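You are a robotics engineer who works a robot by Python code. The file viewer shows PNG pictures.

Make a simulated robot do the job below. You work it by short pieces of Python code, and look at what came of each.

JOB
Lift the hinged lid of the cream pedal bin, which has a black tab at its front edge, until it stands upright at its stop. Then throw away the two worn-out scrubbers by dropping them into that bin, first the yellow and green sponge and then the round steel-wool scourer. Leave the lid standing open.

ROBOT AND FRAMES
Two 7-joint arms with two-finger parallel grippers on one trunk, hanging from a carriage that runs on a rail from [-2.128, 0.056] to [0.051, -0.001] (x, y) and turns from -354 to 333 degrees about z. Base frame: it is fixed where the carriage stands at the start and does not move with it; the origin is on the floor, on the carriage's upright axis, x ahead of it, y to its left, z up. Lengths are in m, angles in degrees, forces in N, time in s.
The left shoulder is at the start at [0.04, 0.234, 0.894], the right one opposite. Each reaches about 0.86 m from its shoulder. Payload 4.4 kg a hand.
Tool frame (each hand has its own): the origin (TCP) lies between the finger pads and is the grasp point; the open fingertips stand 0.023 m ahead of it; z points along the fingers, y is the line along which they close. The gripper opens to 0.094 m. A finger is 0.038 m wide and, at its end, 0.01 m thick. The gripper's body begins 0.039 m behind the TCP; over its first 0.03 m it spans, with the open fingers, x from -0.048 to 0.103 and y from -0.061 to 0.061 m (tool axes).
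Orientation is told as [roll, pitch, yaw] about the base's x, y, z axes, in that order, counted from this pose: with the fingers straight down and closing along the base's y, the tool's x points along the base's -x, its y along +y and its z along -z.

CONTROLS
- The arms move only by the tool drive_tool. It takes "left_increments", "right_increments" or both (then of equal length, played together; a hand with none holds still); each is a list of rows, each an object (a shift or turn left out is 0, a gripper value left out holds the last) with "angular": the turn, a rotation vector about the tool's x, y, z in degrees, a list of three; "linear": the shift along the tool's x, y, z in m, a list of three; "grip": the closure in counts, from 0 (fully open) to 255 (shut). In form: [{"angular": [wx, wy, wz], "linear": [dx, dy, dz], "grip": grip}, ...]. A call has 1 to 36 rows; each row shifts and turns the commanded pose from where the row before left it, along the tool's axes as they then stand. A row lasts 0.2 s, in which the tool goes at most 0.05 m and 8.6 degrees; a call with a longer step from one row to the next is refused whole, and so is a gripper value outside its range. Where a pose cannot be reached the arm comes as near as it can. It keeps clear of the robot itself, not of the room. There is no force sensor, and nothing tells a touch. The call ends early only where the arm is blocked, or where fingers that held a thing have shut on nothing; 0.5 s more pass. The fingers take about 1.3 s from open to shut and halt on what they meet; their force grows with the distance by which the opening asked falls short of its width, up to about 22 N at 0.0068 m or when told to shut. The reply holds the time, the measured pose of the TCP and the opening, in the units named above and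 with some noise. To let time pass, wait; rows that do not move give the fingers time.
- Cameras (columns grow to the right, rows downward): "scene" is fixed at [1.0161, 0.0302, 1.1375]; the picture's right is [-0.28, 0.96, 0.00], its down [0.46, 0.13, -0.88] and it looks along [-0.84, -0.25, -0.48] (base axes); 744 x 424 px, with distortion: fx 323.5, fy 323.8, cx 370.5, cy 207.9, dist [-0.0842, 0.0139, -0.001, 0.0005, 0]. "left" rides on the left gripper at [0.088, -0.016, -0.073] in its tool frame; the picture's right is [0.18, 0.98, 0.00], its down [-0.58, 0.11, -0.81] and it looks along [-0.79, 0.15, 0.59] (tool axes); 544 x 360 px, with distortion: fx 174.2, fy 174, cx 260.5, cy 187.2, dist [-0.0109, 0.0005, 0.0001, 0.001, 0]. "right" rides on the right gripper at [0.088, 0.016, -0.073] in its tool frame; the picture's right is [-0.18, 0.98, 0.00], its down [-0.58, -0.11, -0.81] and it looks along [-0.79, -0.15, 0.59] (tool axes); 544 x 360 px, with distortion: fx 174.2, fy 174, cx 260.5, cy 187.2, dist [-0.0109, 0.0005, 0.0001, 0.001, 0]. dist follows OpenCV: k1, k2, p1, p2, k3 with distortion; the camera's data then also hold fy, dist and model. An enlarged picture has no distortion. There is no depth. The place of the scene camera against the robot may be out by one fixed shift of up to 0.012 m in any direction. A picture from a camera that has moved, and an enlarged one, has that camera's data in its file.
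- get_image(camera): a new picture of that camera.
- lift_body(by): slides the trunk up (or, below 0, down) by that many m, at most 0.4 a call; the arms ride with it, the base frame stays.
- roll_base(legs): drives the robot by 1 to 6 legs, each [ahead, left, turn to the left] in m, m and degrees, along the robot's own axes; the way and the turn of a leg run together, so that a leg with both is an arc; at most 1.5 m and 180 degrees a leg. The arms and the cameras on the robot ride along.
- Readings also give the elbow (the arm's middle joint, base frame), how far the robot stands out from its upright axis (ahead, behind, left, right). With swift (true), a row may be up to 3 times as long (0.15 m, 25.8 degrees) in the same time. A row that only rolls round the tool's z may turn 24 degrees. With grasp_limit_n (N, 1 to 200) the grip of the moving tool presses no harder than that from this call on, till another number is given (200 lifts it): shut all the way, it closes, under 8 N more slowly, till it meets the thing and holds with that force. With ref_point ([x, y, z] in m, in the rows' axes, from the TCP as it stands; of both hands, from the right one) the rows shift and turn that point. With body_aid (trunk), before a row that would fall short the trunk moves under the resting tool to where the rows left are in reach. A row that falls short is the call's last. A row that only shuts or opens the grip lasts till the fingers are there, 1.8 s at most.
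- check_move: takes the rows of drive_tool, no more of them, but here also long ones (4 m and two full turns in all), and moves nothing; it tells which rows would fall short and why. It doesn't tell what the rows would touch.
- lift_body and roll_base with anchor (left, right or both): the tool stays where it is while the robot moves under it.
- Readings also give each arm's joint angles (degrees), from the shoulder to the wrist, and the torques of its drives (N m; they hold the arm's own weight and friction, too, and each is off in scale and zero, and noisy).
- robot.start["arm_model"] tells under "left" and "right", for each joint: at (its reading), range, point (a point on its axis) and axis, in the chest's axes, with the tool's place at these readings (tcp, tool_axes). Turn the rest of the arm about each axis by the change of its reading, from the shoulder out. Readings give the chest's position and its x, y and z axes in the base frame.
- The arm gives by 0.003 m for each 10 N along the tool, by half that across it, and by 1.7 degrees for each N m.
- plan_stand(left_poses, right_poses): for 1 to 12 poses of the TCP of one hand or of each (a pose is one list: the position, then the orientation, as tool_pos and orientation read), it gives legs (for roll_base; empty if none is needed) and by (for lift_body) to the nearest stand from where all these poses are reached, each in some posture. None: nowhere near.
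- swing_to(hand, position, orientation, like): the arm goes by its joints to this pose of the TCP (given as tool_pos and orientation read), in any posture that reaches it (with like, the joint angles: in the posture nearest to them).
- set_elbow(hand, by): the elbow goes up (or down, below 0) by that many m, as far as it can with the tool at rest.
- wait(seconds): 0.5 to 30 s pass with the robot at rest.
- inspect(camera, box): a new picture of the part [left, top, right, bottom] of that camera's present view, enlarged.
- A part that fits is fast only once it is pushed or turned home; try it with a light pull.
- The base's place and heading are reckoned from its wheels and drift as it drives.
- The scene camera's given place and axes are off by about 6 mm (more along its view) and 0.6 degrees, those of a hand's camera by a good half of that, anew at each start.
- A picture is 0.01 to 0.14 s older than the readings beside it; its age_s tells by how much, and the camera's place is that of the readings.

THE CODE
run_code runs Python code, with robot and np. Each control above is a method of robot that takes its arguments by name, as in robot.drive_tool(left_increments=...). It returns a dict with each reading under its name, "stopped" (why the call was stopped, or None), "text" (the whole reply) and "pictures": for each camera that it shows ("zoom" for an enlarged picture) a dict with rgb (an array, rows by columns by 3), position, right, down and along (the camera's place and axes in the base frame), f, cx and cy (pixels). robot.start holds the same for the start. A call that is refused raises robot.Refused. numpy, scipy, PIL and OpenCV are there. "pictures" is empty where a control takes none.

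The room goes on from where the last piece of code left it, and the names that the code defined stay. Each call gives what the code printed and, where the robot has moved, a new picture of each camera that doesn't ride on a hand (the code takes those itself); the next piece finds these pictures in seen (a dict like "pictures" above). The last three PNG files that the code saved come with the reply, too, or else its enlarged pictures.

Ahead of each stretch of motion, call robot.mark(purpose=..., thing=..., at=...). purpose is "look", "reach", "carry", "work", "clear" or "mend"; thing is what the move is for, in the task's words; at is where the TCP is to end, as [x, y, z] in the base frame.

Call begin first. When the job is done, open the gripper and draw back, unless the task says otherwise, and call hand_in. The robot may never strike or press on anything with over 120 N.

Request:
begin()

```text
The code runs in /workdir/runs/start0.
time_s: 0.0
left_tool_pos: [0.4486, -0.0135, 1.0971]
left_orientation: [0.1, 0.0, 0.0]
left_finger_gap: 0.0939
left_joint angles: [123.4, 8.3, -76.1, 72.8, 119.0, -115.2, 75.3]
left_joint torques: [27.14, 1.31, 4.06, -2.83, -0.04, -0.27, 0.24]
left_elbow: [0.3493, 0.2577, 1.1084]
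right_tool_pos: [0.3559, -0.5079, 1.0277]
right_orientation: [-0.1, 0.0, 0.0]
right_finger_gap: 0.0942
right_joint angles: [4.4, 116.5, 19.5, 96.9, 120.7, -108.3, 15.6]
right_joint torques: [4.91, 16.51, 6.06, -3.59, 0.27, -0.08, -0.03]
right_elbow: [0.0573, -0.5673, 1.0722]
trunk travel left (down, up): [-0.031, 0.739]
robot x, y, heading: [0.0021, -0.0015, 0.0]
stands out: [0.497, 0.094, 0.334, 0.641]
chest position: [0.0006, 0.0003, 0.8934]
chest axes: [[1.0, 0.0, 0.0], [0.0, 1.0, 0.0], [0.0, 0.0, 1.0]]
at 0 s; pictures: scene
```

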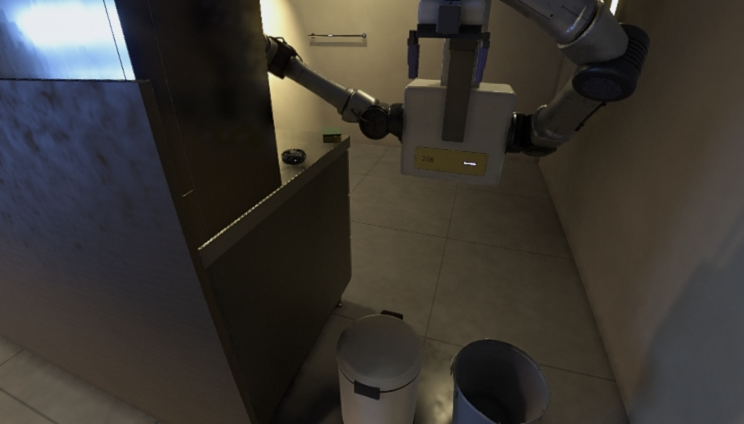

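```python
import pprint
from PIL import Image
s=robot.start
for k,v in s.items():
    if k not in('pictures','text'): print(k, v)
for k,v in s['pictures'].items():
    print(k,{a:b for a,b in v.items() if a!='rgb'})
def save(p,name,gamma=0.6,sc=2):
    im=(255*(p['rgb']/255.0)**gamma).astype(np.uint8)
    im=Image.fromarray(im); im=im.resize((int(im.width*sc),int(im.height*sc)),Image.BICUBIC); im.save(name)
P0=robot.get_image(camera='scene')['pictures']['scene']
L0=robot.get_image(camera='left')['pictures']['left']
R0=robot.get_image(camera='right')['pictures']['right']
save(P0,'a.png');save(L0,'b.png');save(R0,'c.png')
for v in (L0,R0): print({a:b for a,b in v.items() if a!='rgb'})
```

```text
stopped None
time_s 0.0
left_tool_pos [0.4486, -0.0135, 1.0971]
left_orientation [0.1, 0.0, 0.0]
left_finger_gap 0.0939
left_joint angles [123.4, 8.3, -76.1, 72.8, 119.0, -115.2, 75.3]
left_joint torques [27.14, 1.31, 4.06, -2.83, -0.04, -0.27, 0.24]
left_elbow [0.3493, 0.2577, 1.1084]
right_tool_pos [0.3559, -0.5079, 1.0277]
right_orientation [-0.1, 0.0, 0.0]
right_finger_gap 0.0942
right_joint angles [4.4, 116.5, 19.5, 96.9, 120.7, -108.3, 15.6]
right_joint torques [4.91, 16.51, 6.06, -3.59, 0.27, -0.08, -0.03]
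right_elbow [0.0573, -0.5673, 1.0722]
trunk travel left (down, up) [-0.031, 0.739]
robot x, y, heading [0.0021, -0.0015, 0.0]
stands out [0.497, 0.094, 0.334, 0.641]
chest position [0.0006, 0.0003, 0.8934]
chest axes [[1.0, 0.0, 0.0], [0.0, 1.0, 0.0], [0.0, 0.0, 1.0]]
arm_model {'left': {'at': [123.37, 8.27, -76.15, 72.83, 118.97, -115.16, 75.32], 'range': [[-66.0, 170.0], [-23.0, 147.0], [-147.0, 147.0], [2.0, 144.0], [-164.0, 164.0], [-115.0, 115.0], [-172.0, 172.0]], 'point': [[0.04, 0.1614, 0.0], [0.04, 0.2343, 0.0], [0.1328, 0.2505, 0.0612], [0.349, 0.2582, 0.2126], [0.3978, 0.1801, 0.2705], [0.4486, -0.0137, 0.3647], [0.4486, -0.0137, 0.3097]], 'axis': [[0.0, -1.0, 0.0], [-0.5501, 0.0, 0.8351], [-0.8264, -0.1438, -0.5444], [0.5629, -0.237, -0.7919], [-0.2295, 0.8755, -0.4252], [-0.9673, -0.2536, 0.0], [0.0, -0.0001, 1.0]], 'slides': [False, False, False, False, False, False, False], 'tcp': [0.4486, -0.0136, 0.2027], 'tool_axes': [[-1.0, -0.0001, 0.0], [-0.0001, 1.0, 0.0001], [0.0, 0.0001, -1.0]]}, 'right': {'at': [4.43, 116.5, 19.52, 96.92, 120.74, -108.35, 15.57], 'range': [[-66.0, 170.0], [-23.0, 147.0], [-147.0, 147.0], [2.0, 144.0], [-164.0, 164.0], [-115.0, 115.0], [-172.0, 172.0]], 'point': [[0.04, -0.1614, 0.0], [0.04, -0.2344, 0.0], [0.0361, -0.3349, 0.05], [0.0558, -0.5648, 0.1782], [0.1534, -0.5654, 0.2262], [0.3557, -0.5088, 0.2958], [0.3557, -0.5088, 0.2408]], 'axis': [[0.0, -1.0, 0.0], [-0.997, 0.0, -0.0772], [-0.0344, -0.8949, 0.4449], [-0.3982, 0.4206, 0.8152], [0.9141, 0.2559, 0.3145], [0.2691, -0.9631, 0.0013], [0.0001, -0.0014, -1.0]], 'slides': [False, False, False, False, False, False, False], 'tcp': [0.3557, -0.509, 0.1338], 'tool_axes': [[-1.0, -0.0007, -0.0001], [-0.0007, 1.0, -0.0014], [0.0001, -0.0014, -1.0]]}}
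scene {'position': array([1.0161, 0.0302, 1.1375]), 'right': array([-0.2806,  0.9598,  0.    ]), 'down': array([ 0.4594,  0.1343, -0.878 ]), 'along': array([-0.8428, -0.2463, -0.4786]), 'f': 323.5, 'cx': 370.5, 'cy': 207.9, 'fy': 323.8, 'dist': array([-0.0842,  0.0139, -0.001 ,  0.0005,  0.    ]), 'model': 'radial', 'age_s': 0.1}
right {'position': array([ 0.2685, -0.4925,  1.1013]), 'right': array([ 0.1826,  0.9832, -0.0015]), 'down': array([ 0.5823, -0.1069,  0.8059]), 'along': array([ 0.7923, -0.1481, -0.592 ]), 'f': 174.2, 'cx': 260.5, 'cy': 187.2, 'fy': 174.0, 'dist': array([-0.0109,  0.0005,  0.0001,  0.001 ,  0.    ]), 'model': 'radial', 'age_s': 0.03}
left {'position': array([ 0.3626, -0.0294,  1.1703]), 'right': array([-1.837e-01,  9.830e-01,  7.000e-04]), 'down': array([0.5812, 0.1081, 0.8066]), 'along': array([ 0.7928,  0.1486, -0.5912]), 'f': 174.2, 'cx': 260.5, 'cy': 187.2, 'fy': 174.0, 'dist': array([-0.0109,  0.0005,  0.0001,  0.001 ,  0.    ]), 'model': 'radial', 'age_s': 0.04}
{'position': array([ 0.3626, -0.0294,  1.1703]), 'right': array([-1.837e-01,  9.830e-01,  7.000e-04]), 'down': array([0.5812, 0.1081, 0.8066]), 'along': array([ 0.7928,  0.1486, -0.5912]), 'f': 174.2, 'cx': 260.5, 'cy': 187.2, 'fy': 174.0, 'dist': array([-0.0109,  0.0005,  0.0001,  0.001 ,  0.    ]), 'model': 'radial', 'age_s': 0.04}
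{'position': array([ 0.2685, -0.4925,  1.1013]), 'right': array([ 0.1826,  0.9832, -0.0015]), 'down': array([ 0.5823, -0.1069,  0.8059]), 'along': array([ 0.7923, -0.1481, -0.592 ]), 'f': 174.2, 'cx': 260.5, 'cy': 187.2, 'fy': 174.0, 'dist': array([-0.0109,  0.0005,  0.0001,  0.001 ,  0.    ]), 'model': 'radial', 'age_s': 0.03}
at 0 s; pictures: a.png, b.png, c.png
```

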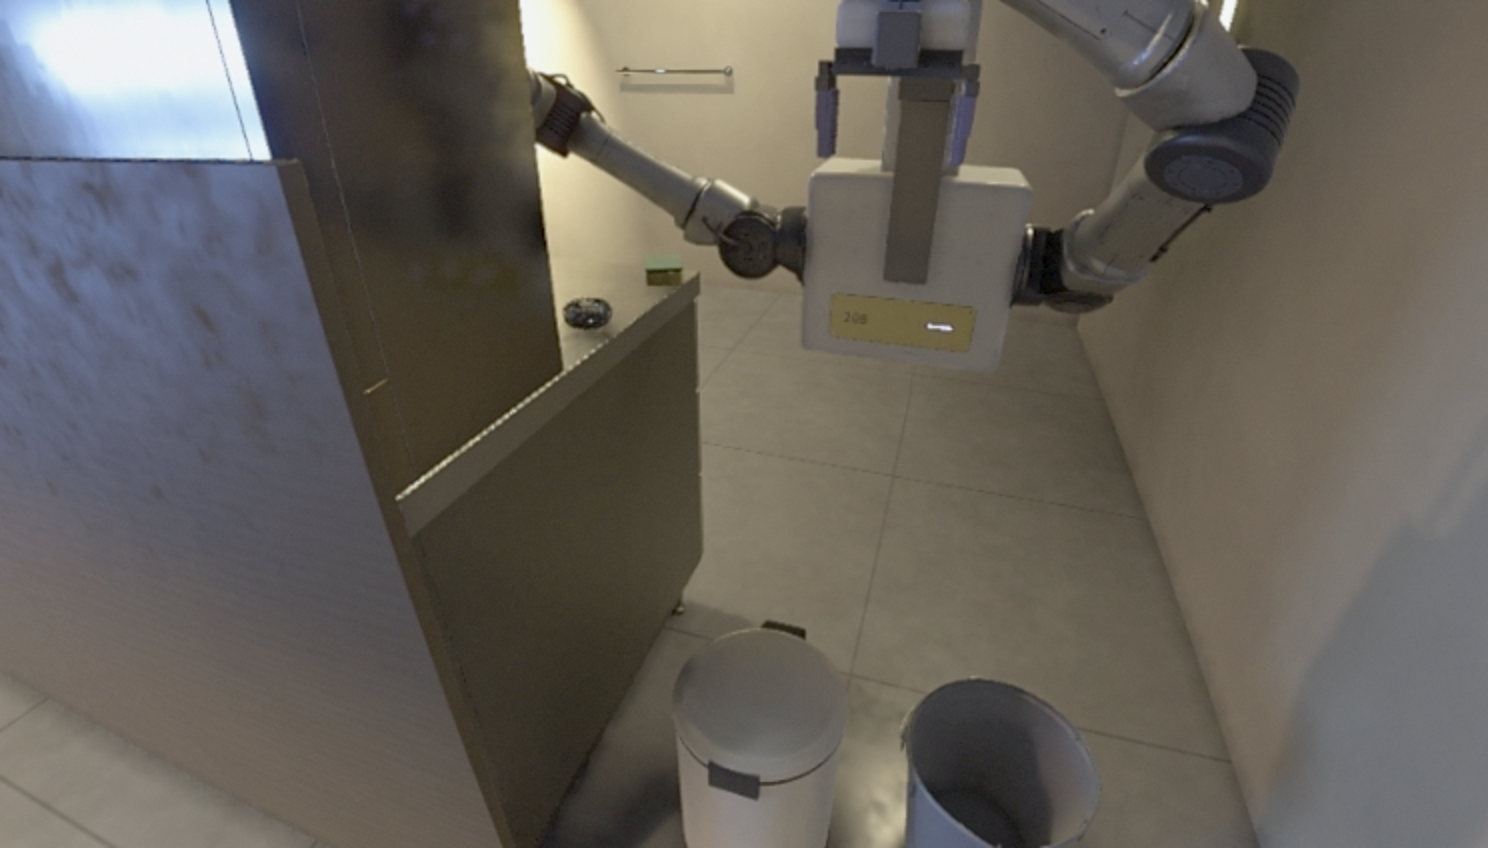

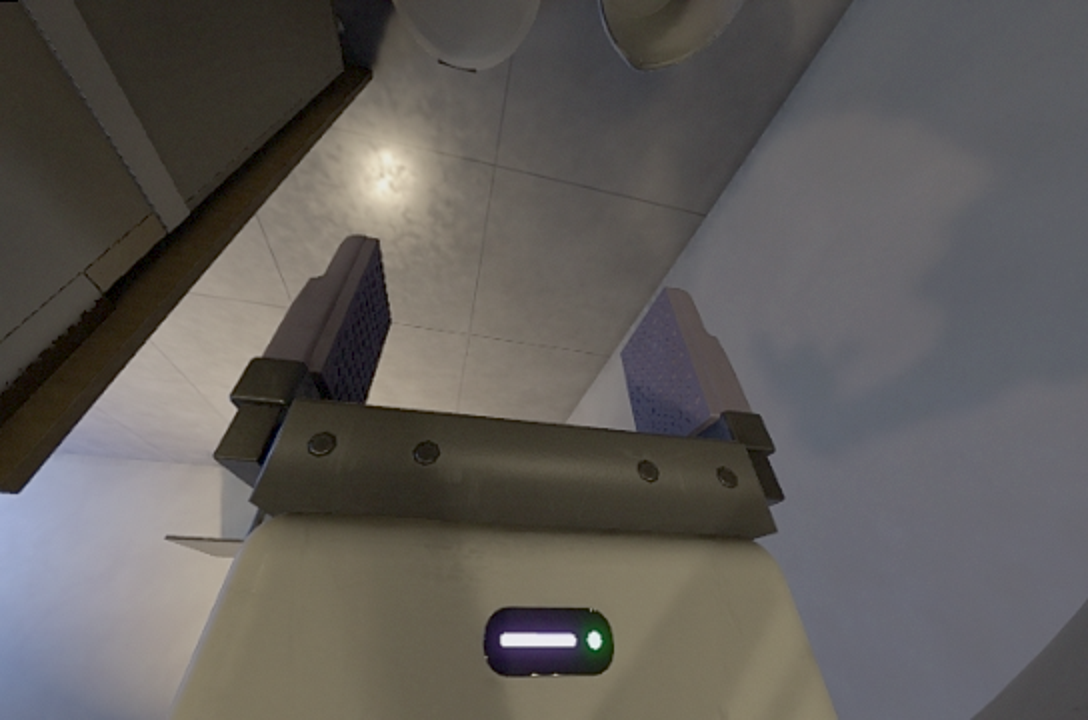

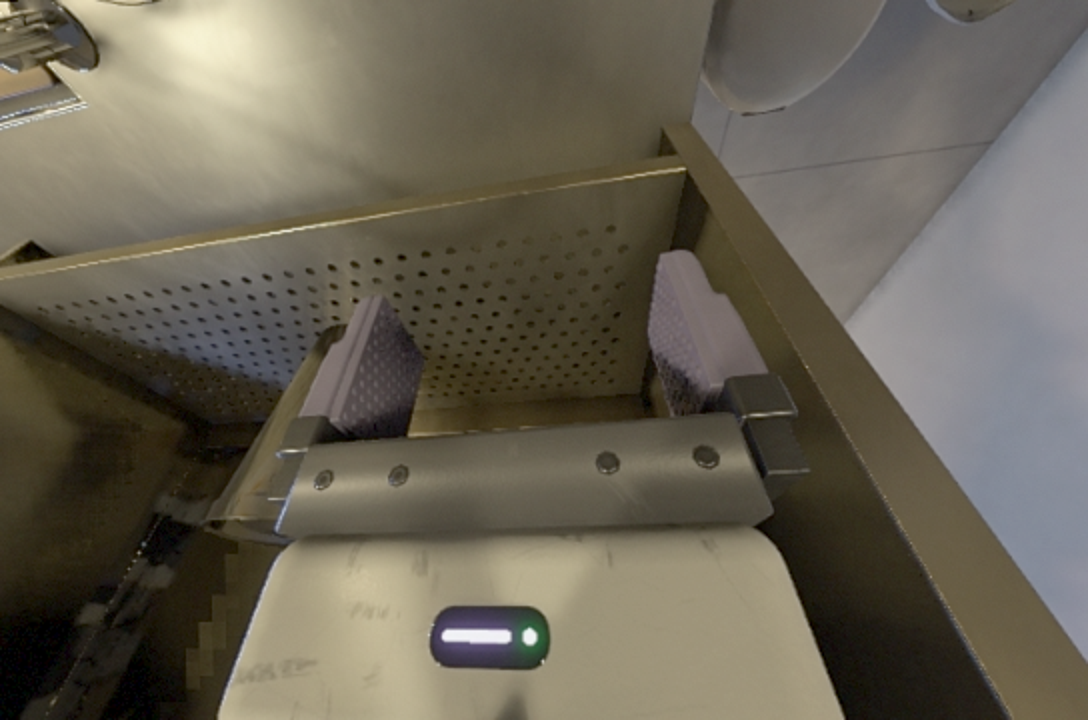

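```python
def insp(cam,box,name,gamma=0.6,sc=1):
    r=robot.inspect(camera=cam,box=box)
    p=r['pictures']['zoom']; save(p,name,gamma,sc); print(name,p['rgb'].shape,{a:b for a,b in p.items() if a!='rgb'}); return p
Zb=insp('scene',[310,290,450,424],'a.png')
Zs=insp('scene',[265,110,365,185],'b.png')
Zc=insp('scene',[170,0,420,280],'c.png')
```

```text
a.png (423, 744, 3) {'position': array([1.0161, 0.0302, 1.1375]), 'right': array([-0.2806,  0.9598,  0.    ]), 'down': array([ 0.4594,  0.1343, -0.878 ]), 'along': array([-0.8428, -0.2463, -0.4786]), 'f': 955.7, 'cx': 342.7, 'cy': -244.0, 'age_s': 0.1}
b.png (423, 744, 3) {'position': array([1.0161, 0.0302, 1.1375]), 'right': array([-0.2806,  0.9598,  0.    ]), 'down': array([ 0.4594,  0.1343, -0.878 ]), 'along': array([-0.8428, -0.2463, -0.4786]), 'f': 1791.3, 'cx': 684.2, 'cy': 549.9, 'age_s': 0.1}
c.png (423, 744, 3) {'position': array([1.0161, 0.0302, 1.1375]), 'right': array([-0.2806,  0.9598,  0.    ]), 'down': array([ 0.4594,  0.1343, -0.878 ]), 'along': array([-0.8428, -0.2463, -0.4786]), 'f': 461.5, 'cx': 488.3, 'cy': 316.2, 'age_s': 0.1}
at 0 s; pictures: a.png, b.png, c.png
```

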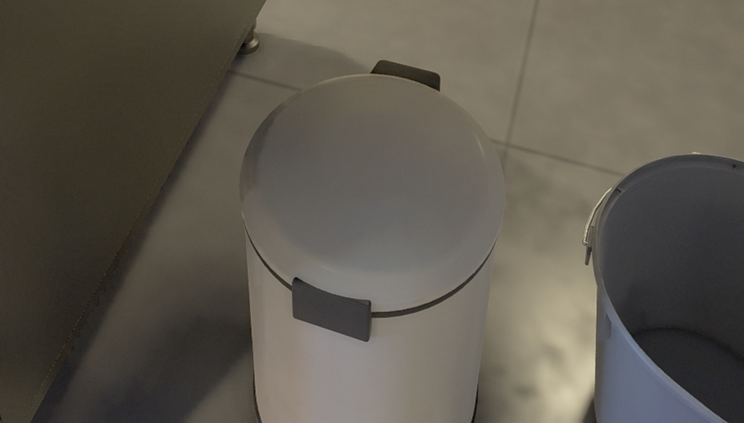

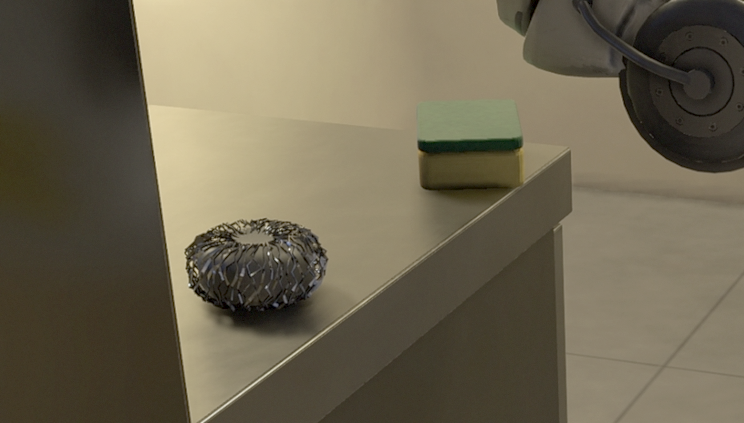

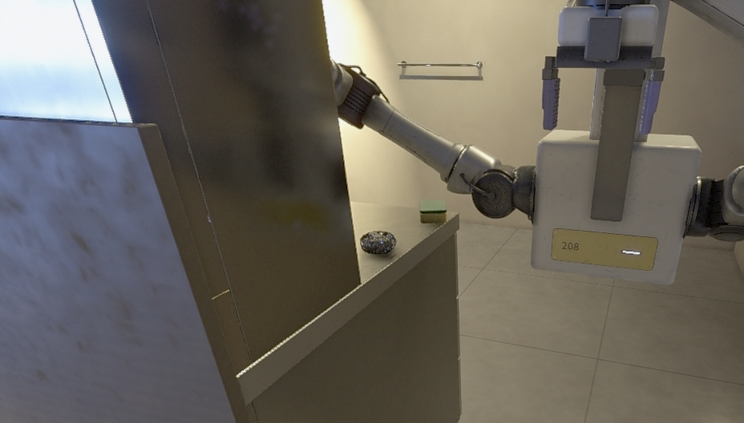

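```python
Zl=insp('left',[170,0,400,90],'a.png')
Zr=insp('right',[320,0,520,110],'b.png')
Zr2=insp('right',[0,0,200,140],'c.png')
```

```text
a.png (358, 544, 3) {'position': array([ 0.3626, -0.0294,  1.1703]), 'right': array([-1.837e-01,  9.830e-01,  7.000e-04]), 'down': array([0.5812, 0.1081, 0.8066]), 'along': array([ 0.7928,  0.1486, -0.5912]), 'f': 405.4, 'cx': 214.5, 'cy': 452.1, 'age_s': 0.04}
b.png (358, 544, 3) {'position': array([ 0.2685, -0.4925,  1.1013]), 'right': array([ 0.1826,  0.9832, -0.0015]), 'down': array([ 0.5823, -0.1069,  0.8059]), 'along': array([ 0.7923, -0.1481, -0.592 ]), 'f': 457.4, 'cx': -156.5, 'cy': 510.0, 'age_s': 0.03}
c.png (358, 544, 3) {'position': array([ 0.2685, -0.4925,  1.1013]), 'right': array([ 0.1826,  0.9832, -0.0015]), 'down': array([ 0.5823, -0.1069,  0.8059]), 'along': array([ 0.7923, -0.1481, -0.592 ]), 'f': 425.0, 'cx': 676.5, 'cy': 473.8, 'age_s': 0.03}
at 0 s; pictures: a.png, b.png, c.png
```

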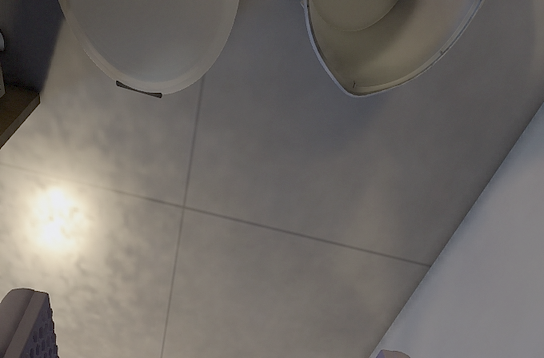

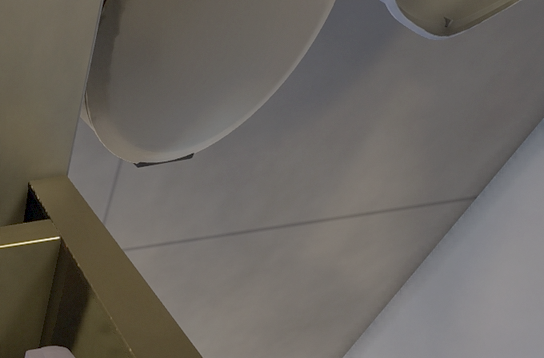

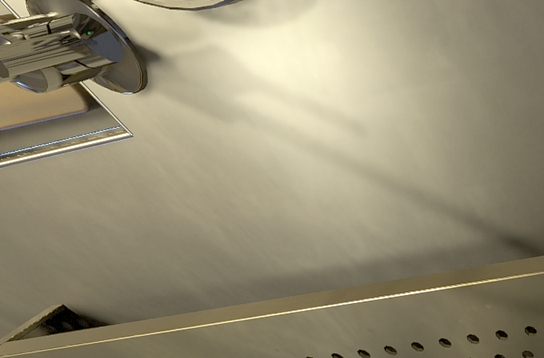

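```python
import cv2
from scipy.spatial.transform import Rotation as Rot
np.set_printoptions(precision=4,suppress=True)
def ray(p,u,v):
    if 'dist' in p and p['dist'] is not None:
        K=np.array([[p['f'],0,p['cx']],[0,p['fy'],p['cy']],[0,0,1.]])
        x,y=cv2.undistortPoints(np.array([[[u,v]]],float),K,np.array(p['dist']))[0,0]
    else:
        x=(u-p['cx'])/p['f'];y=(v-p['cy'])/p['f']
    d=np.array(p['along'])+x*np.array(p['right'])+y*np.array(p['down'])
    return np.array(p['position']),d/np.linalg.norm(d)
def onz(p,u,v,z):
    o,d=ray(p,u,v); return o+d*(z-o[2])/d[2]
def tri(*obs):
    A=np.zeros((3,3));b=np.zeros(3);rs=[ray(*o) for o in obs]
    for o,d in rs:
        M=np.eye(3)-np.outer(d,d);A+=M;b+=M@o
    X=np.linalg.solve(A,b)
    return X,[round(float(np.linalg.norm(np.cross(X-o,d))),4) for o,d in rs]
def proj(p,X):
    X=np.atleast_2d(X)-np.array(p['position'])
    c=np.stack([X@np.array(p['right']),X@np.array(p['down']),X@np.array(p['along'])],1)
    if 'dist' in p and p['dist'] is not None:
        K=np.array([[p['f'],0,p['cx']],[0,p['fy'],p['cy']],[0,0,1.]])
        return cv2.projectPoints(c,np.zeros(3),np.zeros(3),K,np.array(p['dist']))[0][:,0]
    return np.stack([p['cx']+p['f']*c[:,0]/c[:,2],p['cy']+p['f']*c[:,1]/c[:,2]],1)
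print('hinge -y',tri((Zb,293,279),(Zl,116,84),(Zr,137,167)))
print('hinge +y',tri((Zb,371,302),(Zl,161,97),(Zr,193,157)))
print('floor tile', onz(Zl,184,208,0), onz(Zl,430,266,0), onz(Zr,477,198,0),onz(P0,426,337,0),onz(P0,615,381,0),onz(P0,446,238,0),onz(P0,572,259,0))
print('counter corner', tri((P0,199,248),(L0,94,105)))
for z in (0.8,0.85,0.9):
    print(z,'counter',onz(Zs,570,149,z),onz(Zs,195,423,z),onz(P0,199,248,z),onz(R0,355,0,z),onz(R0,346,60,z))
    print('  sponge',onz(Zs,421,189,z),onz(Zs,522,187,z),'wool',onz(Zs,257,290,z))
```

```text
hinge -y (array([ 0.554 , -0.1467,  0.3683]), [0.0016, 0.0048, 0.004])
hinge +y (array([ 0.5556, -0.0789,  0.37  ]), [0.0015, 0.004, 0.0034])
floor tile [ 0.8589 -0.019   0.    ] [0.8842 0.7274 0.    ] [0.8924 0.7463 0.    ] [ 0.0548 -0.0032  0.    ] [0.0845 0.7359 0.    ] [-0.7401  0.0128  0.    ] [-0.717   0.7511  0.    ]
counter corner (array([ 0.6483, -0.392 ,  0.7834]), [0.018, 0.018])
0.8 counter [-0.0938 -0.3736  0.8   ] [ 0.3687 -0.3896  0.8   ] [ 0.6551 -0.3994  0.8   ] [ 0.3211 -0.3885  0.8   ] [ 0.3837 -0.3868  0.8   ]
  sponge [ 0.0159 -0.4333  0.8   ] [-0.0057 -0.3743  0.8   ] wool [ 0.2065 -0.4452  0.8   ]
0.85 counter [ 0.0706 -0.3138  0.85  ] [ 0.4646 -0.3274  0.85  ] [ 0.7086 -0.3358  0.85  ] [ 0.3123 -0.4058  0.85  ] [ 0.3646 -0.4044  0.85  ]
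  sponge [ 0.1641 -0.3647  0.85  ] [ 0.1457 -0.3144  0.85  ] wool [ 0.3264 -0.3747  0.85  ]
0.9 counter [ 0.235 -0.254  0.9  ] [ 0.5605 -0.2652  0.9   ] [ 0.7621 -0.2721  0.9   ] [ 0.3036 -0.423   0.9   ] [ 0.3455 -0.4219  0.9   ]
  sponge [ 0.3123 -0.296   0.9   ] [ 0.2971 -0.2544  0.9   ] wool [ 0.4464 -0.3043  0.9   ]
at 0 s; pictures: none, as the robot has not moved
```

```python
Zt=insp('scene',[365,298,420,335],'a.png',0.5,2)
Zh=insp('scene',[335,360,425,410],'b.png',0.5,2)
Zb2=insp('scene',[330,305,430,405],'c.png',0.5,2)
```

```text
a.png (423, 744, 3) {'position': array([1.0161, 0.0302, 1.1375]), 'right': array([-0.2806,  0.9598,  0.    ]), 'down': array([ 0.4594,  0.1343, -0.878 ]), 'along': array([-0.8428, -0.2463, -0.4786]), 'f': 3565.0, 'cx': 126.0, 'cy': -999.2, 'age_s': 0.1}
b.png (423, 744, 3) {'position': array([1.0161, 0.0302, 1.1375]), 'right': array([-0.2806,  0.9598,  0.    ]), 'down': array([ 0.4594,  0.1343, -0.878 ]), 'along': array([-0.8428, -0.2463, -0.4786]), 'f': 2507.8, 'cx': 296.0, 'cy': -1202.1, 'age_s': 0.1}
c.png (423, 744, 3) {'position': array([1.0161, 0.0302, 1.1375]), 'right': array([-0.2806,  0.9598,  0.    ]), 'down': array([ 0.4594,  0.1343, -0.878 ]), 'along': array([-0.8428, -0.2463, -0.4786]), 'f': 1287.2, 'cx': 332.9, 'cy': -389.3, 'age_s': 0.1}
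at 0 s; pictures: a.png, b.png, c.png
```

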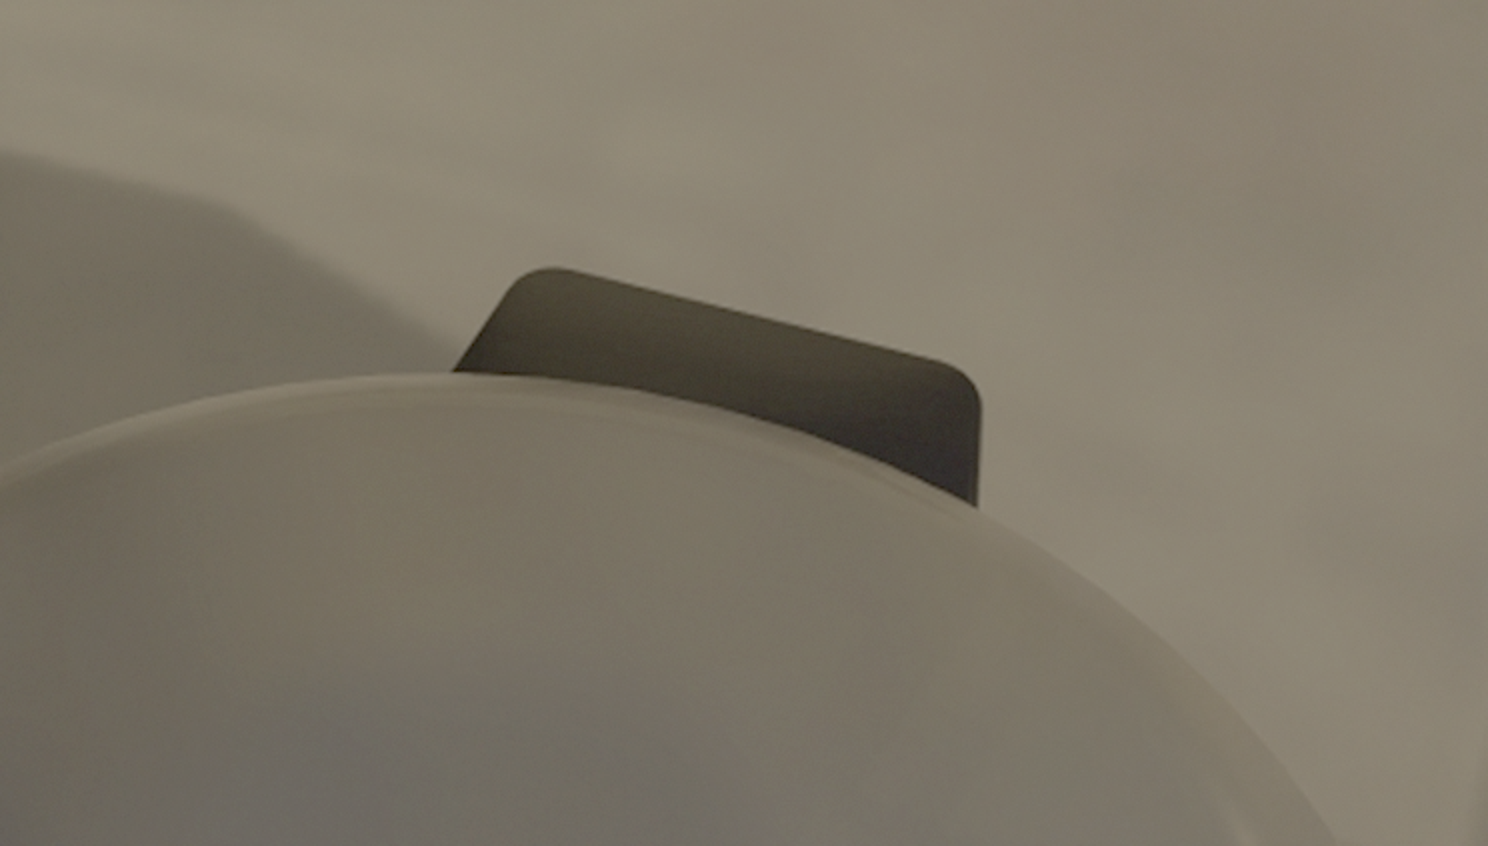

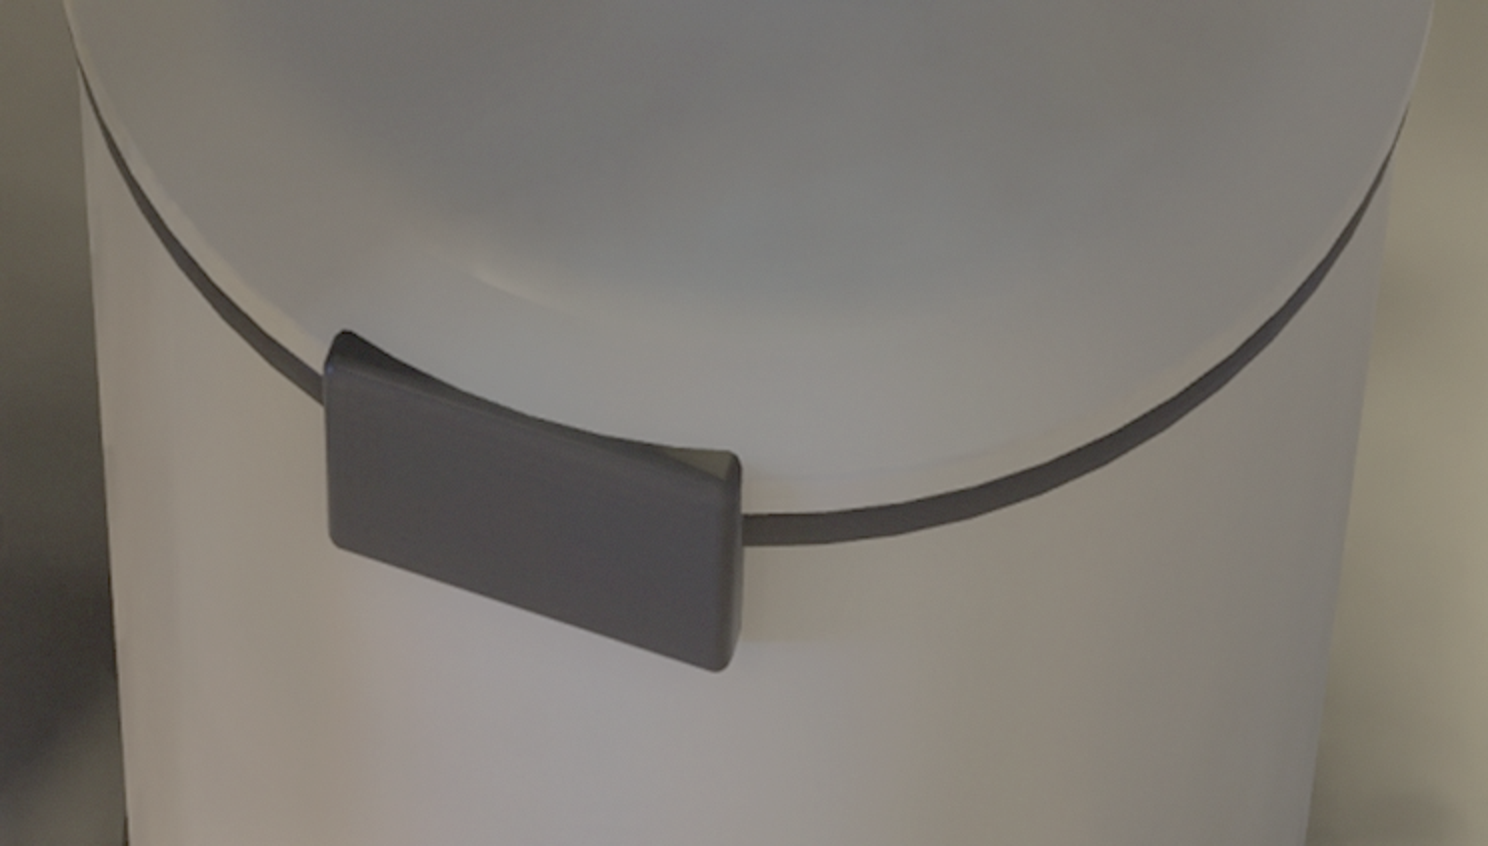

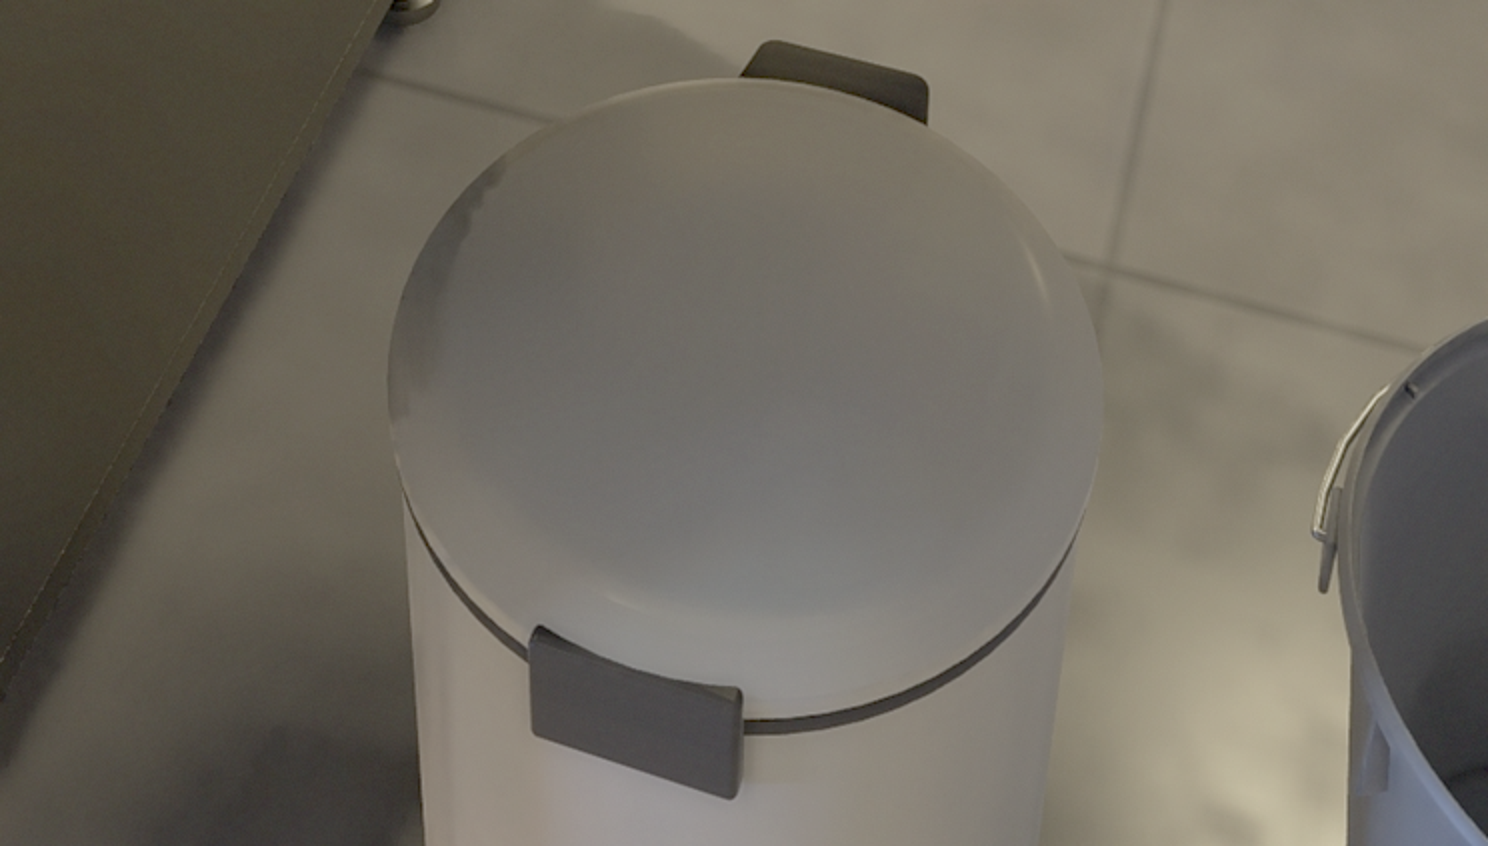

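```python
from scipy.optimize import least_squares
def circ(P):
    P=np.array(P)[:,:2];A=np.c_[2*P,np.ones(len(P))];s=np.linalg.lstsq(A,(P**2).sum(1),rcond=None)[0]
    r=np.sqrt(s[2]+s[0]**2+s[1]**2);return s[:2],r,np.std(np.linalg.norm(P-s[:2],axis=1))
low=[(405,492),(450,568),(500,627),(760,719),(850,709),(950,669),(1030,601),(1075,535)]
up=[(388,380),(410,272),(470,182),(560,120),(660,86),(740,78),(830,88),(930,126),(1010,185),(1070,270),(1102,390)]
for z in (0.35,0.36,0.37,0.38):
    print(z,'low',circ([onz(Zb2,u/2,v/2,z) for u,v in low]),'up',circ([onz(Zb2,u/2,v/2,z) for u,v in up]))
    print('    L',circ([onz(Zl,u,v,z) for u,v in [(58,0),(72,35),(92,62),(116,82),(165,93),(190,86),(210,68),(228,40),(239,0)]]),'R',circ([onz(Zr,u,v,z) for u,v in [(335,0),(305,55),(270,97),(230,131),(192,153),(130,160),(105,145),(90,120)]]))
    print('    tab',onz(Zt,535/2,258/2,z),onz(Zt,982/2,370/2,z),onz(Zt,453/2,372/2,z),onz(Zt,978/2,507/2,z))
    print('    hinge',onz(Zh,328/2,366/2,z),onz(Zh,728/2,480/2,z),onz(Zh,345/2,330/2,z),onz(Zh,738/2,452/2,z))
o,d=ray(Zh,725/2,672/2);print(o+d*(0.556-o[0])/d[0])
```

```text
0.35 low (array([ 0.4311, -0.1116]), np.float64(0.12405117314807862), np.float64(0.0004129734162706277)) up (array([ 0.4237, -0.1141]), np.float64(0.12551313131043473), np.float64(0.00041881005002286273))
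    L (array([ 0.4316, -0.1075]), np.float64(0.1268393563574678), np.float64(0.0010245649603178662)) R (array([ 0.4372, -0.102 ]), np.float64(0.12825547318559577), np.float64(0.0008071773338482809))
    tab [ 0.2785 -0.1423  0.35  ] [ 0.2811 -0.0755  0.35  ] [ 0.3027 -0.1482  0.35  ] [ 0.3058 -0.0712  0.35  ]
    hinge [ 0.5467 -0.1518  0.35  ] [ 0.5467 -0.0843  0.35  ] [ 0.5401 -0.1511  0.35  ] [ 0.5418 -0.084   0.35  ]
0.36 low (array([ 0.4386, -0.1098]), np.float64(0.1224759201557218), np.float64(0.0004077293093973597)) up (array([ 0.4313, -0.1122]), np.float64(0.12391931376998402), np.float64(0.0004134918271654071))
    L (array([ 0.4307, -0.1066]), np.float64(0.12529310064178453), np.float64(0.0010120748352378192)) R (array([ 0.435 , -0.1072]), np.float64(0.12654835920735144), np.float64(0.0007964335918830494))
    tab [ 0.2878 -0.1401  0.36  ] [ 0.2904 -0.0742  0.36  ] [ 0.3118 -0.146   0.36  ] [ 0.3148 -0.0699  0.36  ]
    hinge [ 0.5527 -0.1495  0.36  ] [ 0.5527 -0.0829  0.36  ] [ 0.5462 -0.1488  0.36  ] [ 0.5478 -0.0825  0.36  ]
0.37 low (array([ 0.446, -0.108]), np.float64(0.12090066716336592), np.float64(0.000402485202524089)) up (array([ 0.4388, -0.1104]), np.float64(0.12232549622953434), np.float64(0.0004081736043079899))
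    L (array([ 0.4299, -0.1056]), np.float64(0.12374684492610152), np.float64(0.00099958471015774)) R (array([ 0.4328, -0.1124]), np.float64(0.12484124522910481), np.float64(0.0007856898499178219))
    tab [ 0.2972 -0.1379  0.37  ] [ 0.2997 -0.0729  0.37  ] [ 0.3208 -0.1437  0.37  ] [ 0.3239 -0.0687  0.37  ]
    hinge [ 0.5586 -0.1471  0.37  ] [ 0.5586 -0.0814  0.37  ] [ 0.5522 -0.1465  0.37  ] [ 0.5539 -0.0811  0.37  ]
0.38 low (array([ 0.4534, -0.1062]), np.float64(0.1193254141710097), np.float64(0.00039724109565080417)) up (array([ 0.4463, -0.1086]), np.float64(0.12073167868908621), np.float64(0.000402855381450533))
    L (array([ 0.429 , -0.1047]), np.float64(0.12220058921041867), np.float64(0.0009870945850776682)) R (array([ 0.4305, -0.1176]), np.float64(0.123134131250859), np.float64(0.0007749461079525754))
    tab [ 0.3066 -0.1357  0.38  ] [ 0.3091 -0.0715  0.38  ] [ 0.3299 -0.1414  0.38  ] [ 0.3329 -0.0674  0.38  ]
    hinge [ 0.5646 -0.1448  0.38  ] [ 0.5646 -0.08    0.38  ] [ 0.5583 -0.1442  0.38  ] [ 0.5599 -0.0796  0.38  ]
[ 0.556  -0.0819  0.3143]
at 0 s; pictures: none, as the robot has not moved
```

```python
print('faucet base',onz(Zr2,147,75,0.8),onz(Zr2,90,0,0.8),'dish',onz(Zr2,133,136,0.8),onz(Zr2,0,166,0.8),'thing',onz(Zr2,190,9,0.8))
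print('rack',onz(R0,331,64,0.8),onz(R0,345,61,0.8),onz(R0,15,120,0.8),onz(Zs,188,423,0.8))
AM=robot.start['arm_model']
def fk(side,q,chest=np.array([0.0006,0.0003,0.8934]),yaw=0,full=False):
    m=AM[side];R=np.eye(3);t=np.zeros(3);pts=[];axs=[]
    for i in range(7):
        a=np.array(m['axis'][i]);a=a/np.linalg.norm(a);p=np.array(m['point'][i])
        pts.append(R@p+t);axs.append(R@a)
        th=np.radians(q[i]-m['at'][i]);K=np.array([[0,-a[2],a[1]],[a[2],0,-a[0]],[-a[1],a[0],0]])
        Ri=np.eye(3)+np.sin(th)*K+(1-np.cos(th))*K@K
        t=R@(p-Ri@p)+t;R=R@Ri
    c,s_=np.cos(np.radians(yaw)),np.sin(np.radians(yaw));C=np.array([[c,-s_,0],[s_,c,0],[0,0,1]])
    P=C@(R@np.array(m['tcp'])+t)+chest;Rt=C@R@np.array(m['tool_axes']).T
    if full: return P,Rt,np.array(pts)@C.T+chest,np.array(axs)@C.T
    return P,Rt
RB=np.diag([-1.,1,-1])
def o2R(o): return Rot.from_euler('xyz',o,degrees=True).as_matrix()@RB
def R2o(R): return Rot.from_matrix(R@RB.T).as_euler('xyz',degrees=True)
def ik(side,P,R,q0,chest=np.array([0.0006,0.0003,0.8934]),yaw=0,it=60,margin=2):
    rg=np.array(AM[side]['range']);q=np.clip(np.array(q0,float),rg[:,0]+margin,rg[:,1]-margin)
    for k in range(it):
        p,Rt,pts,axs=fk(side,q,chest,yaw,True)
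        e=np.r_[P-p,0.3*Rot.from_matrix(R@Rt.T).as_rotvec()]
        if np.linalg.norm(e)<3e-4: return q,True
        J=np.r_[np.cross(axs,p-pts).T,0.3*axs.T]
        for rep in range(2):
            dq=np.degrees(J.T@np.linalg.solve(J@J.T+1e-4*np.eye(6),e))
            bl=((q<=rg[:,0]+margin+1e-6)&(dq<0))|((q>=rg[:,1]-margin-1e-6)&(dq>0))
            if not bl.any():break
            J[:,bl]=0
        dq*=min(1,20/(np.abs(dq).max()+1e-9))
        q=np.clip(q+dq,rg[:,0]+margin,rg[:,1]-margin)
    return q,False
def allik(side,P,R,chest=np.array([0.0006,0.0003,0.8934]),yaw=0,n=40,seed=0):
    rg=np.array(AM[side]['range']);rs=np.random.RandomState(seed);out=[]
    for k in range(n):
        q,ok=ik(side,P,R,rs.uniform(rg[:,0],rg[:,1]),chest,yaw)
        if ok: out.append(q)
    return sorted(out,key=lambda q:(q[5]>0,q[2]))
YAW=-2.0
Rz=lambda a:Rot.from_euler('z',a,degrees=True).as_matrix()
Ry=lambda a:Rot.from_euler('y',a,degrees=True).as_matrix()
Rx=lambda a:Rot.from_euler('x',a,degrees=True).as_matrix()
H=np.array([0.551,-0.115,0.353])
def lidpose(th,tilt,sg=1,r=0.270,h=0.003):
    P=H+Rz(YAW)@Ry(th)@np.array([-r,0,h])
    R0_=np.array([[0,sg,0],[0,0,sg],[1,0,0.]]).T
    return P,Rz(YAW)@Ry(tilt)@R0_
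for sg in (1,-1):
  for th,tilt in((0,10),(45,45),(95,90)):
    P,R=lidpose(th,tilt,sg);print(sg,th,P,R2o(R))
    S=allik('left',P,R,n=24)
    for q in S[::2]: print('    ',q.round(0),fk('left',q,full=True)[2][3].round(2))
```

```text
faucet base [ 0.2726 -0.7773  0.8   ] [ 0.2465 -0.773   0.8   ] dish [ 0.292  -0.8158  0.8   ] [ 0.289  -0.9126  0.8   ] thing [ 0.2575 -0.7293  0.8   ]
rack [ 0.3851 -0.4078  0.8   ] [ 0.3848 -0.388   0.8   ] [ 0.367  -0.9992  0.8   ] [ 0.3696 -0.3926  0.8   ]
1 0 [ 0.2812 -0.1056  0.356 ] [ 80.   0. -92.]
     [ 14.  -2. -97.  68. -66. -86.  21.] [0.12 0.19 0.53]
     [ -14.  -10.  -51.   68. -113.  -53.   20.] [-0.03  0.15  0.53]
     [ -24.  -21.  -30.   68.   36.   41. -146.] [-0.07  0.09  0.57]
     [ -24.  -21.  -29.   68.   35.   40. -145.] [-0.07  0.09  0.57]
     [ -24.  -21.  -29.   68.   35.   40. -145.] [-0.07  0.09  0.57]
1 45 [ 0.3623 -0.1084  0.546 ] [ 45.   0. -92.]
     [ 15.  -4. -66. 109. -29. -96. -33.] [0.15 0.18 0.54]
     [ -7. -18. -48. 109. -45. -79. -56.] [0.02 0.1  0.54]
     [-10. -21. -45. 109. -47. -75. -60.] [0.   0.08 0.55]
     [  94.  -21. -135.  109. -136.   81. -122.] [0.38 0.08 0.89]
     [  66.   -3. -112.  109. -159.  101. -153.] [0.38 0.19 0.73]
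     [  5.  -9. -58. 109. 143.  90. 136.] [0.09 0.15 0.53]
     [ -9. -19. -47. 109. 134.  77. 122.] [0.01 0.09 0.55]
1 95 [ 0.5775 -0.1159  0.6217] [  0.   0. -92.]
     [  63.  -12.  -58.   55.   46. -101.  -38.] [0.37 0.13 0.74]
     [  53.  -21.  -32.   55.   15. -109.  -51.] [0.33 0.08 0.71]
     [  53.  -21.  -32.   55.   15. -109.  -51.] [0.33 0.08 0.71]
-1 0 [ 0.2812 -0.1056  0.356 ] [-80.   0.  88.]
     [  13.   -2.  -97.   68.  -66.  -86. -159.] [0.12 0.19 0.53]
     [ -18.  -13.  -43.   68. -123.  -48. -156.] [-0.05  0.13  0.54]
     [ -20.  -16.  -39.   68. -129.  -45. -153.] [-0.06  0.12  0.55]
     [ -24.  -21.  -29.   68. -145.  -40. -145.] [-0.07  0.09  0.57]
     [-14. -10. -51.  68.  68.  54.  20.] [-0.03  0.15  0.53]
     [-18. -14. -43.  68.  57.  48.  24.] [-0.05  0.13  0.55]
-1 45 [ 0.3623 -0.1084  0.546 ] [-45.   0.  88.]
     [  58.    0. -104.  109.   12. -104. -164.] [0.35 0.2  0.69]
     [  52.    1.  -99.  109.    7. -105. -170.] [0.33 0.21 0.66]
     [ -8. -18. -47. 109. -46. -78. 123.] [0.02 0.09 0.55]
     [-11. -21. -45. 109. -47. -75. 120.] [-0.    0.08  0.55]
     [-11. -21. -45. 109. -47. -75. 120.] [-0.    0.08  0.55]
     [  66.   -3. -112.  109. -160.  101.   26.] [0.38 0.19 0.73]
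     [ -8. -19. -47. 109. 134.  78. -57.] [0.01 0.09 0.55]
-1 95 [ 0.5775 -0.1159  0.6217] [-0.  0. 88.]
     [  58.  -15.  -47.   55.   33. -105.  137.] [0.35 0.11 0.72]
     [  53.  -21.  -32.   55.   15. -109.  129.] [0.33 0.08 0.71]
     [  53.  -21.  -32.   55.   15. -109.  129.] [0.33 0.08 0.71]
     [  92.  -10. -117.   55.  -71.   69.  -31.] [0.4  0.14 0.89]
     [  61.  -13.  -54.   55. -138.  103.  -40.] [0.36 0.13 0.74]
     [  54.  -20.  -35.   55. -162.  108.  -50.] [0.33 0.09 0.71]
at 0 s; pictures: none, as the robot has not moved
```

```python
Zs1=insp('scene',[312,120,352,150],'a.png',0.6,2)
Zs2=insp('scene',[274,142,314,172],'b.png',0.6,2)
for z in (0.83,0.835,0.84):
    print(z,[onz(Zs,u,v,z) for u,v in [(419,140),(523,138),(515,100),(417,100)]])
for z in (0.815,0.82,0.835,0.84): print(z,onz(Zs,186,265,z),onz(Zs,328,265,z),onz(Zs,254,237,z))
```

```text
a.png (423, 744, 3) {'position': array([1.0161, 0.0302, 1.1375]), 'right': array([-0.2806,  0.9598,  0.    ]), 'down': array([ 0.4594,  0.1343, -0.878 ]), 'along': array([-0.8428, -0.2463, -0.4786]), 'f': 4407.6, 'cx': 900.4, 'cy': 1209.5, 'age_s': 0.1}
b.png (423, 744, 3) {'position': array([1.0161, 0.0302, 1.1375]), 'right': array([-0.2806,  0.9598,  0.    ]), 'down': array([ 0.4594,  0.1343, -0.878 ]), 'along': array([-0.8428, -0.2463, -0.4786]), 'f': 4407.6, 'cx': 1422.5, 'cy': 910.0, 'age_s': 0.1}
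0.83 [array([ 0.0124, -0.4339,  0.83  ]), array([-0.0098, -0.3738,  0.83  ]), array([-0.094 , -0.4115,  0.83  ]), array([-0.0757, -0.474 ,  0.83  ])]
0.835 [array([ 0.0287, -0.4264,  0.835 ]), array([ 0.0069, -0.3672,  0.835 ]), array([-0.0759, -0.4043,  0.835 ]), array([-0.0579, -0.4658,  0.835 ])]
0.84 [array([ 0.0451, -0.4188,  0.84  ]), array([ 0.0235, -0.3607,  0.84  ]), array([-0.0579, -0.3971,  0.84  ]), array([-0.0402, -0.4576,  0.84  ])]
0.815 [ 0.219  -0.4784  0.815 ] [ 0.1978 -0.4061  0.815 ] [ 0.1676 -0.4659  0.815 ]
0.82 [ 0.2313 -0.4706  0.82  ] [ 0.2105 -0.3993  0.82  ] [ 0.1808 -0.4582  0.82  ]
0.835 [ 0.2684 -0.4469  0.835 ] [ 0.2485 -0.379   0.835 ] [ 0.2203 -0.4351  0.835 ]
0.84 [ 0.2807 -0.439   0.84  ] [ 0.2612 -0.3722  0.84  ] [ 0.2334 -0.4274  0.84  ]
at 0 s; pictures: a.png, b.png
```

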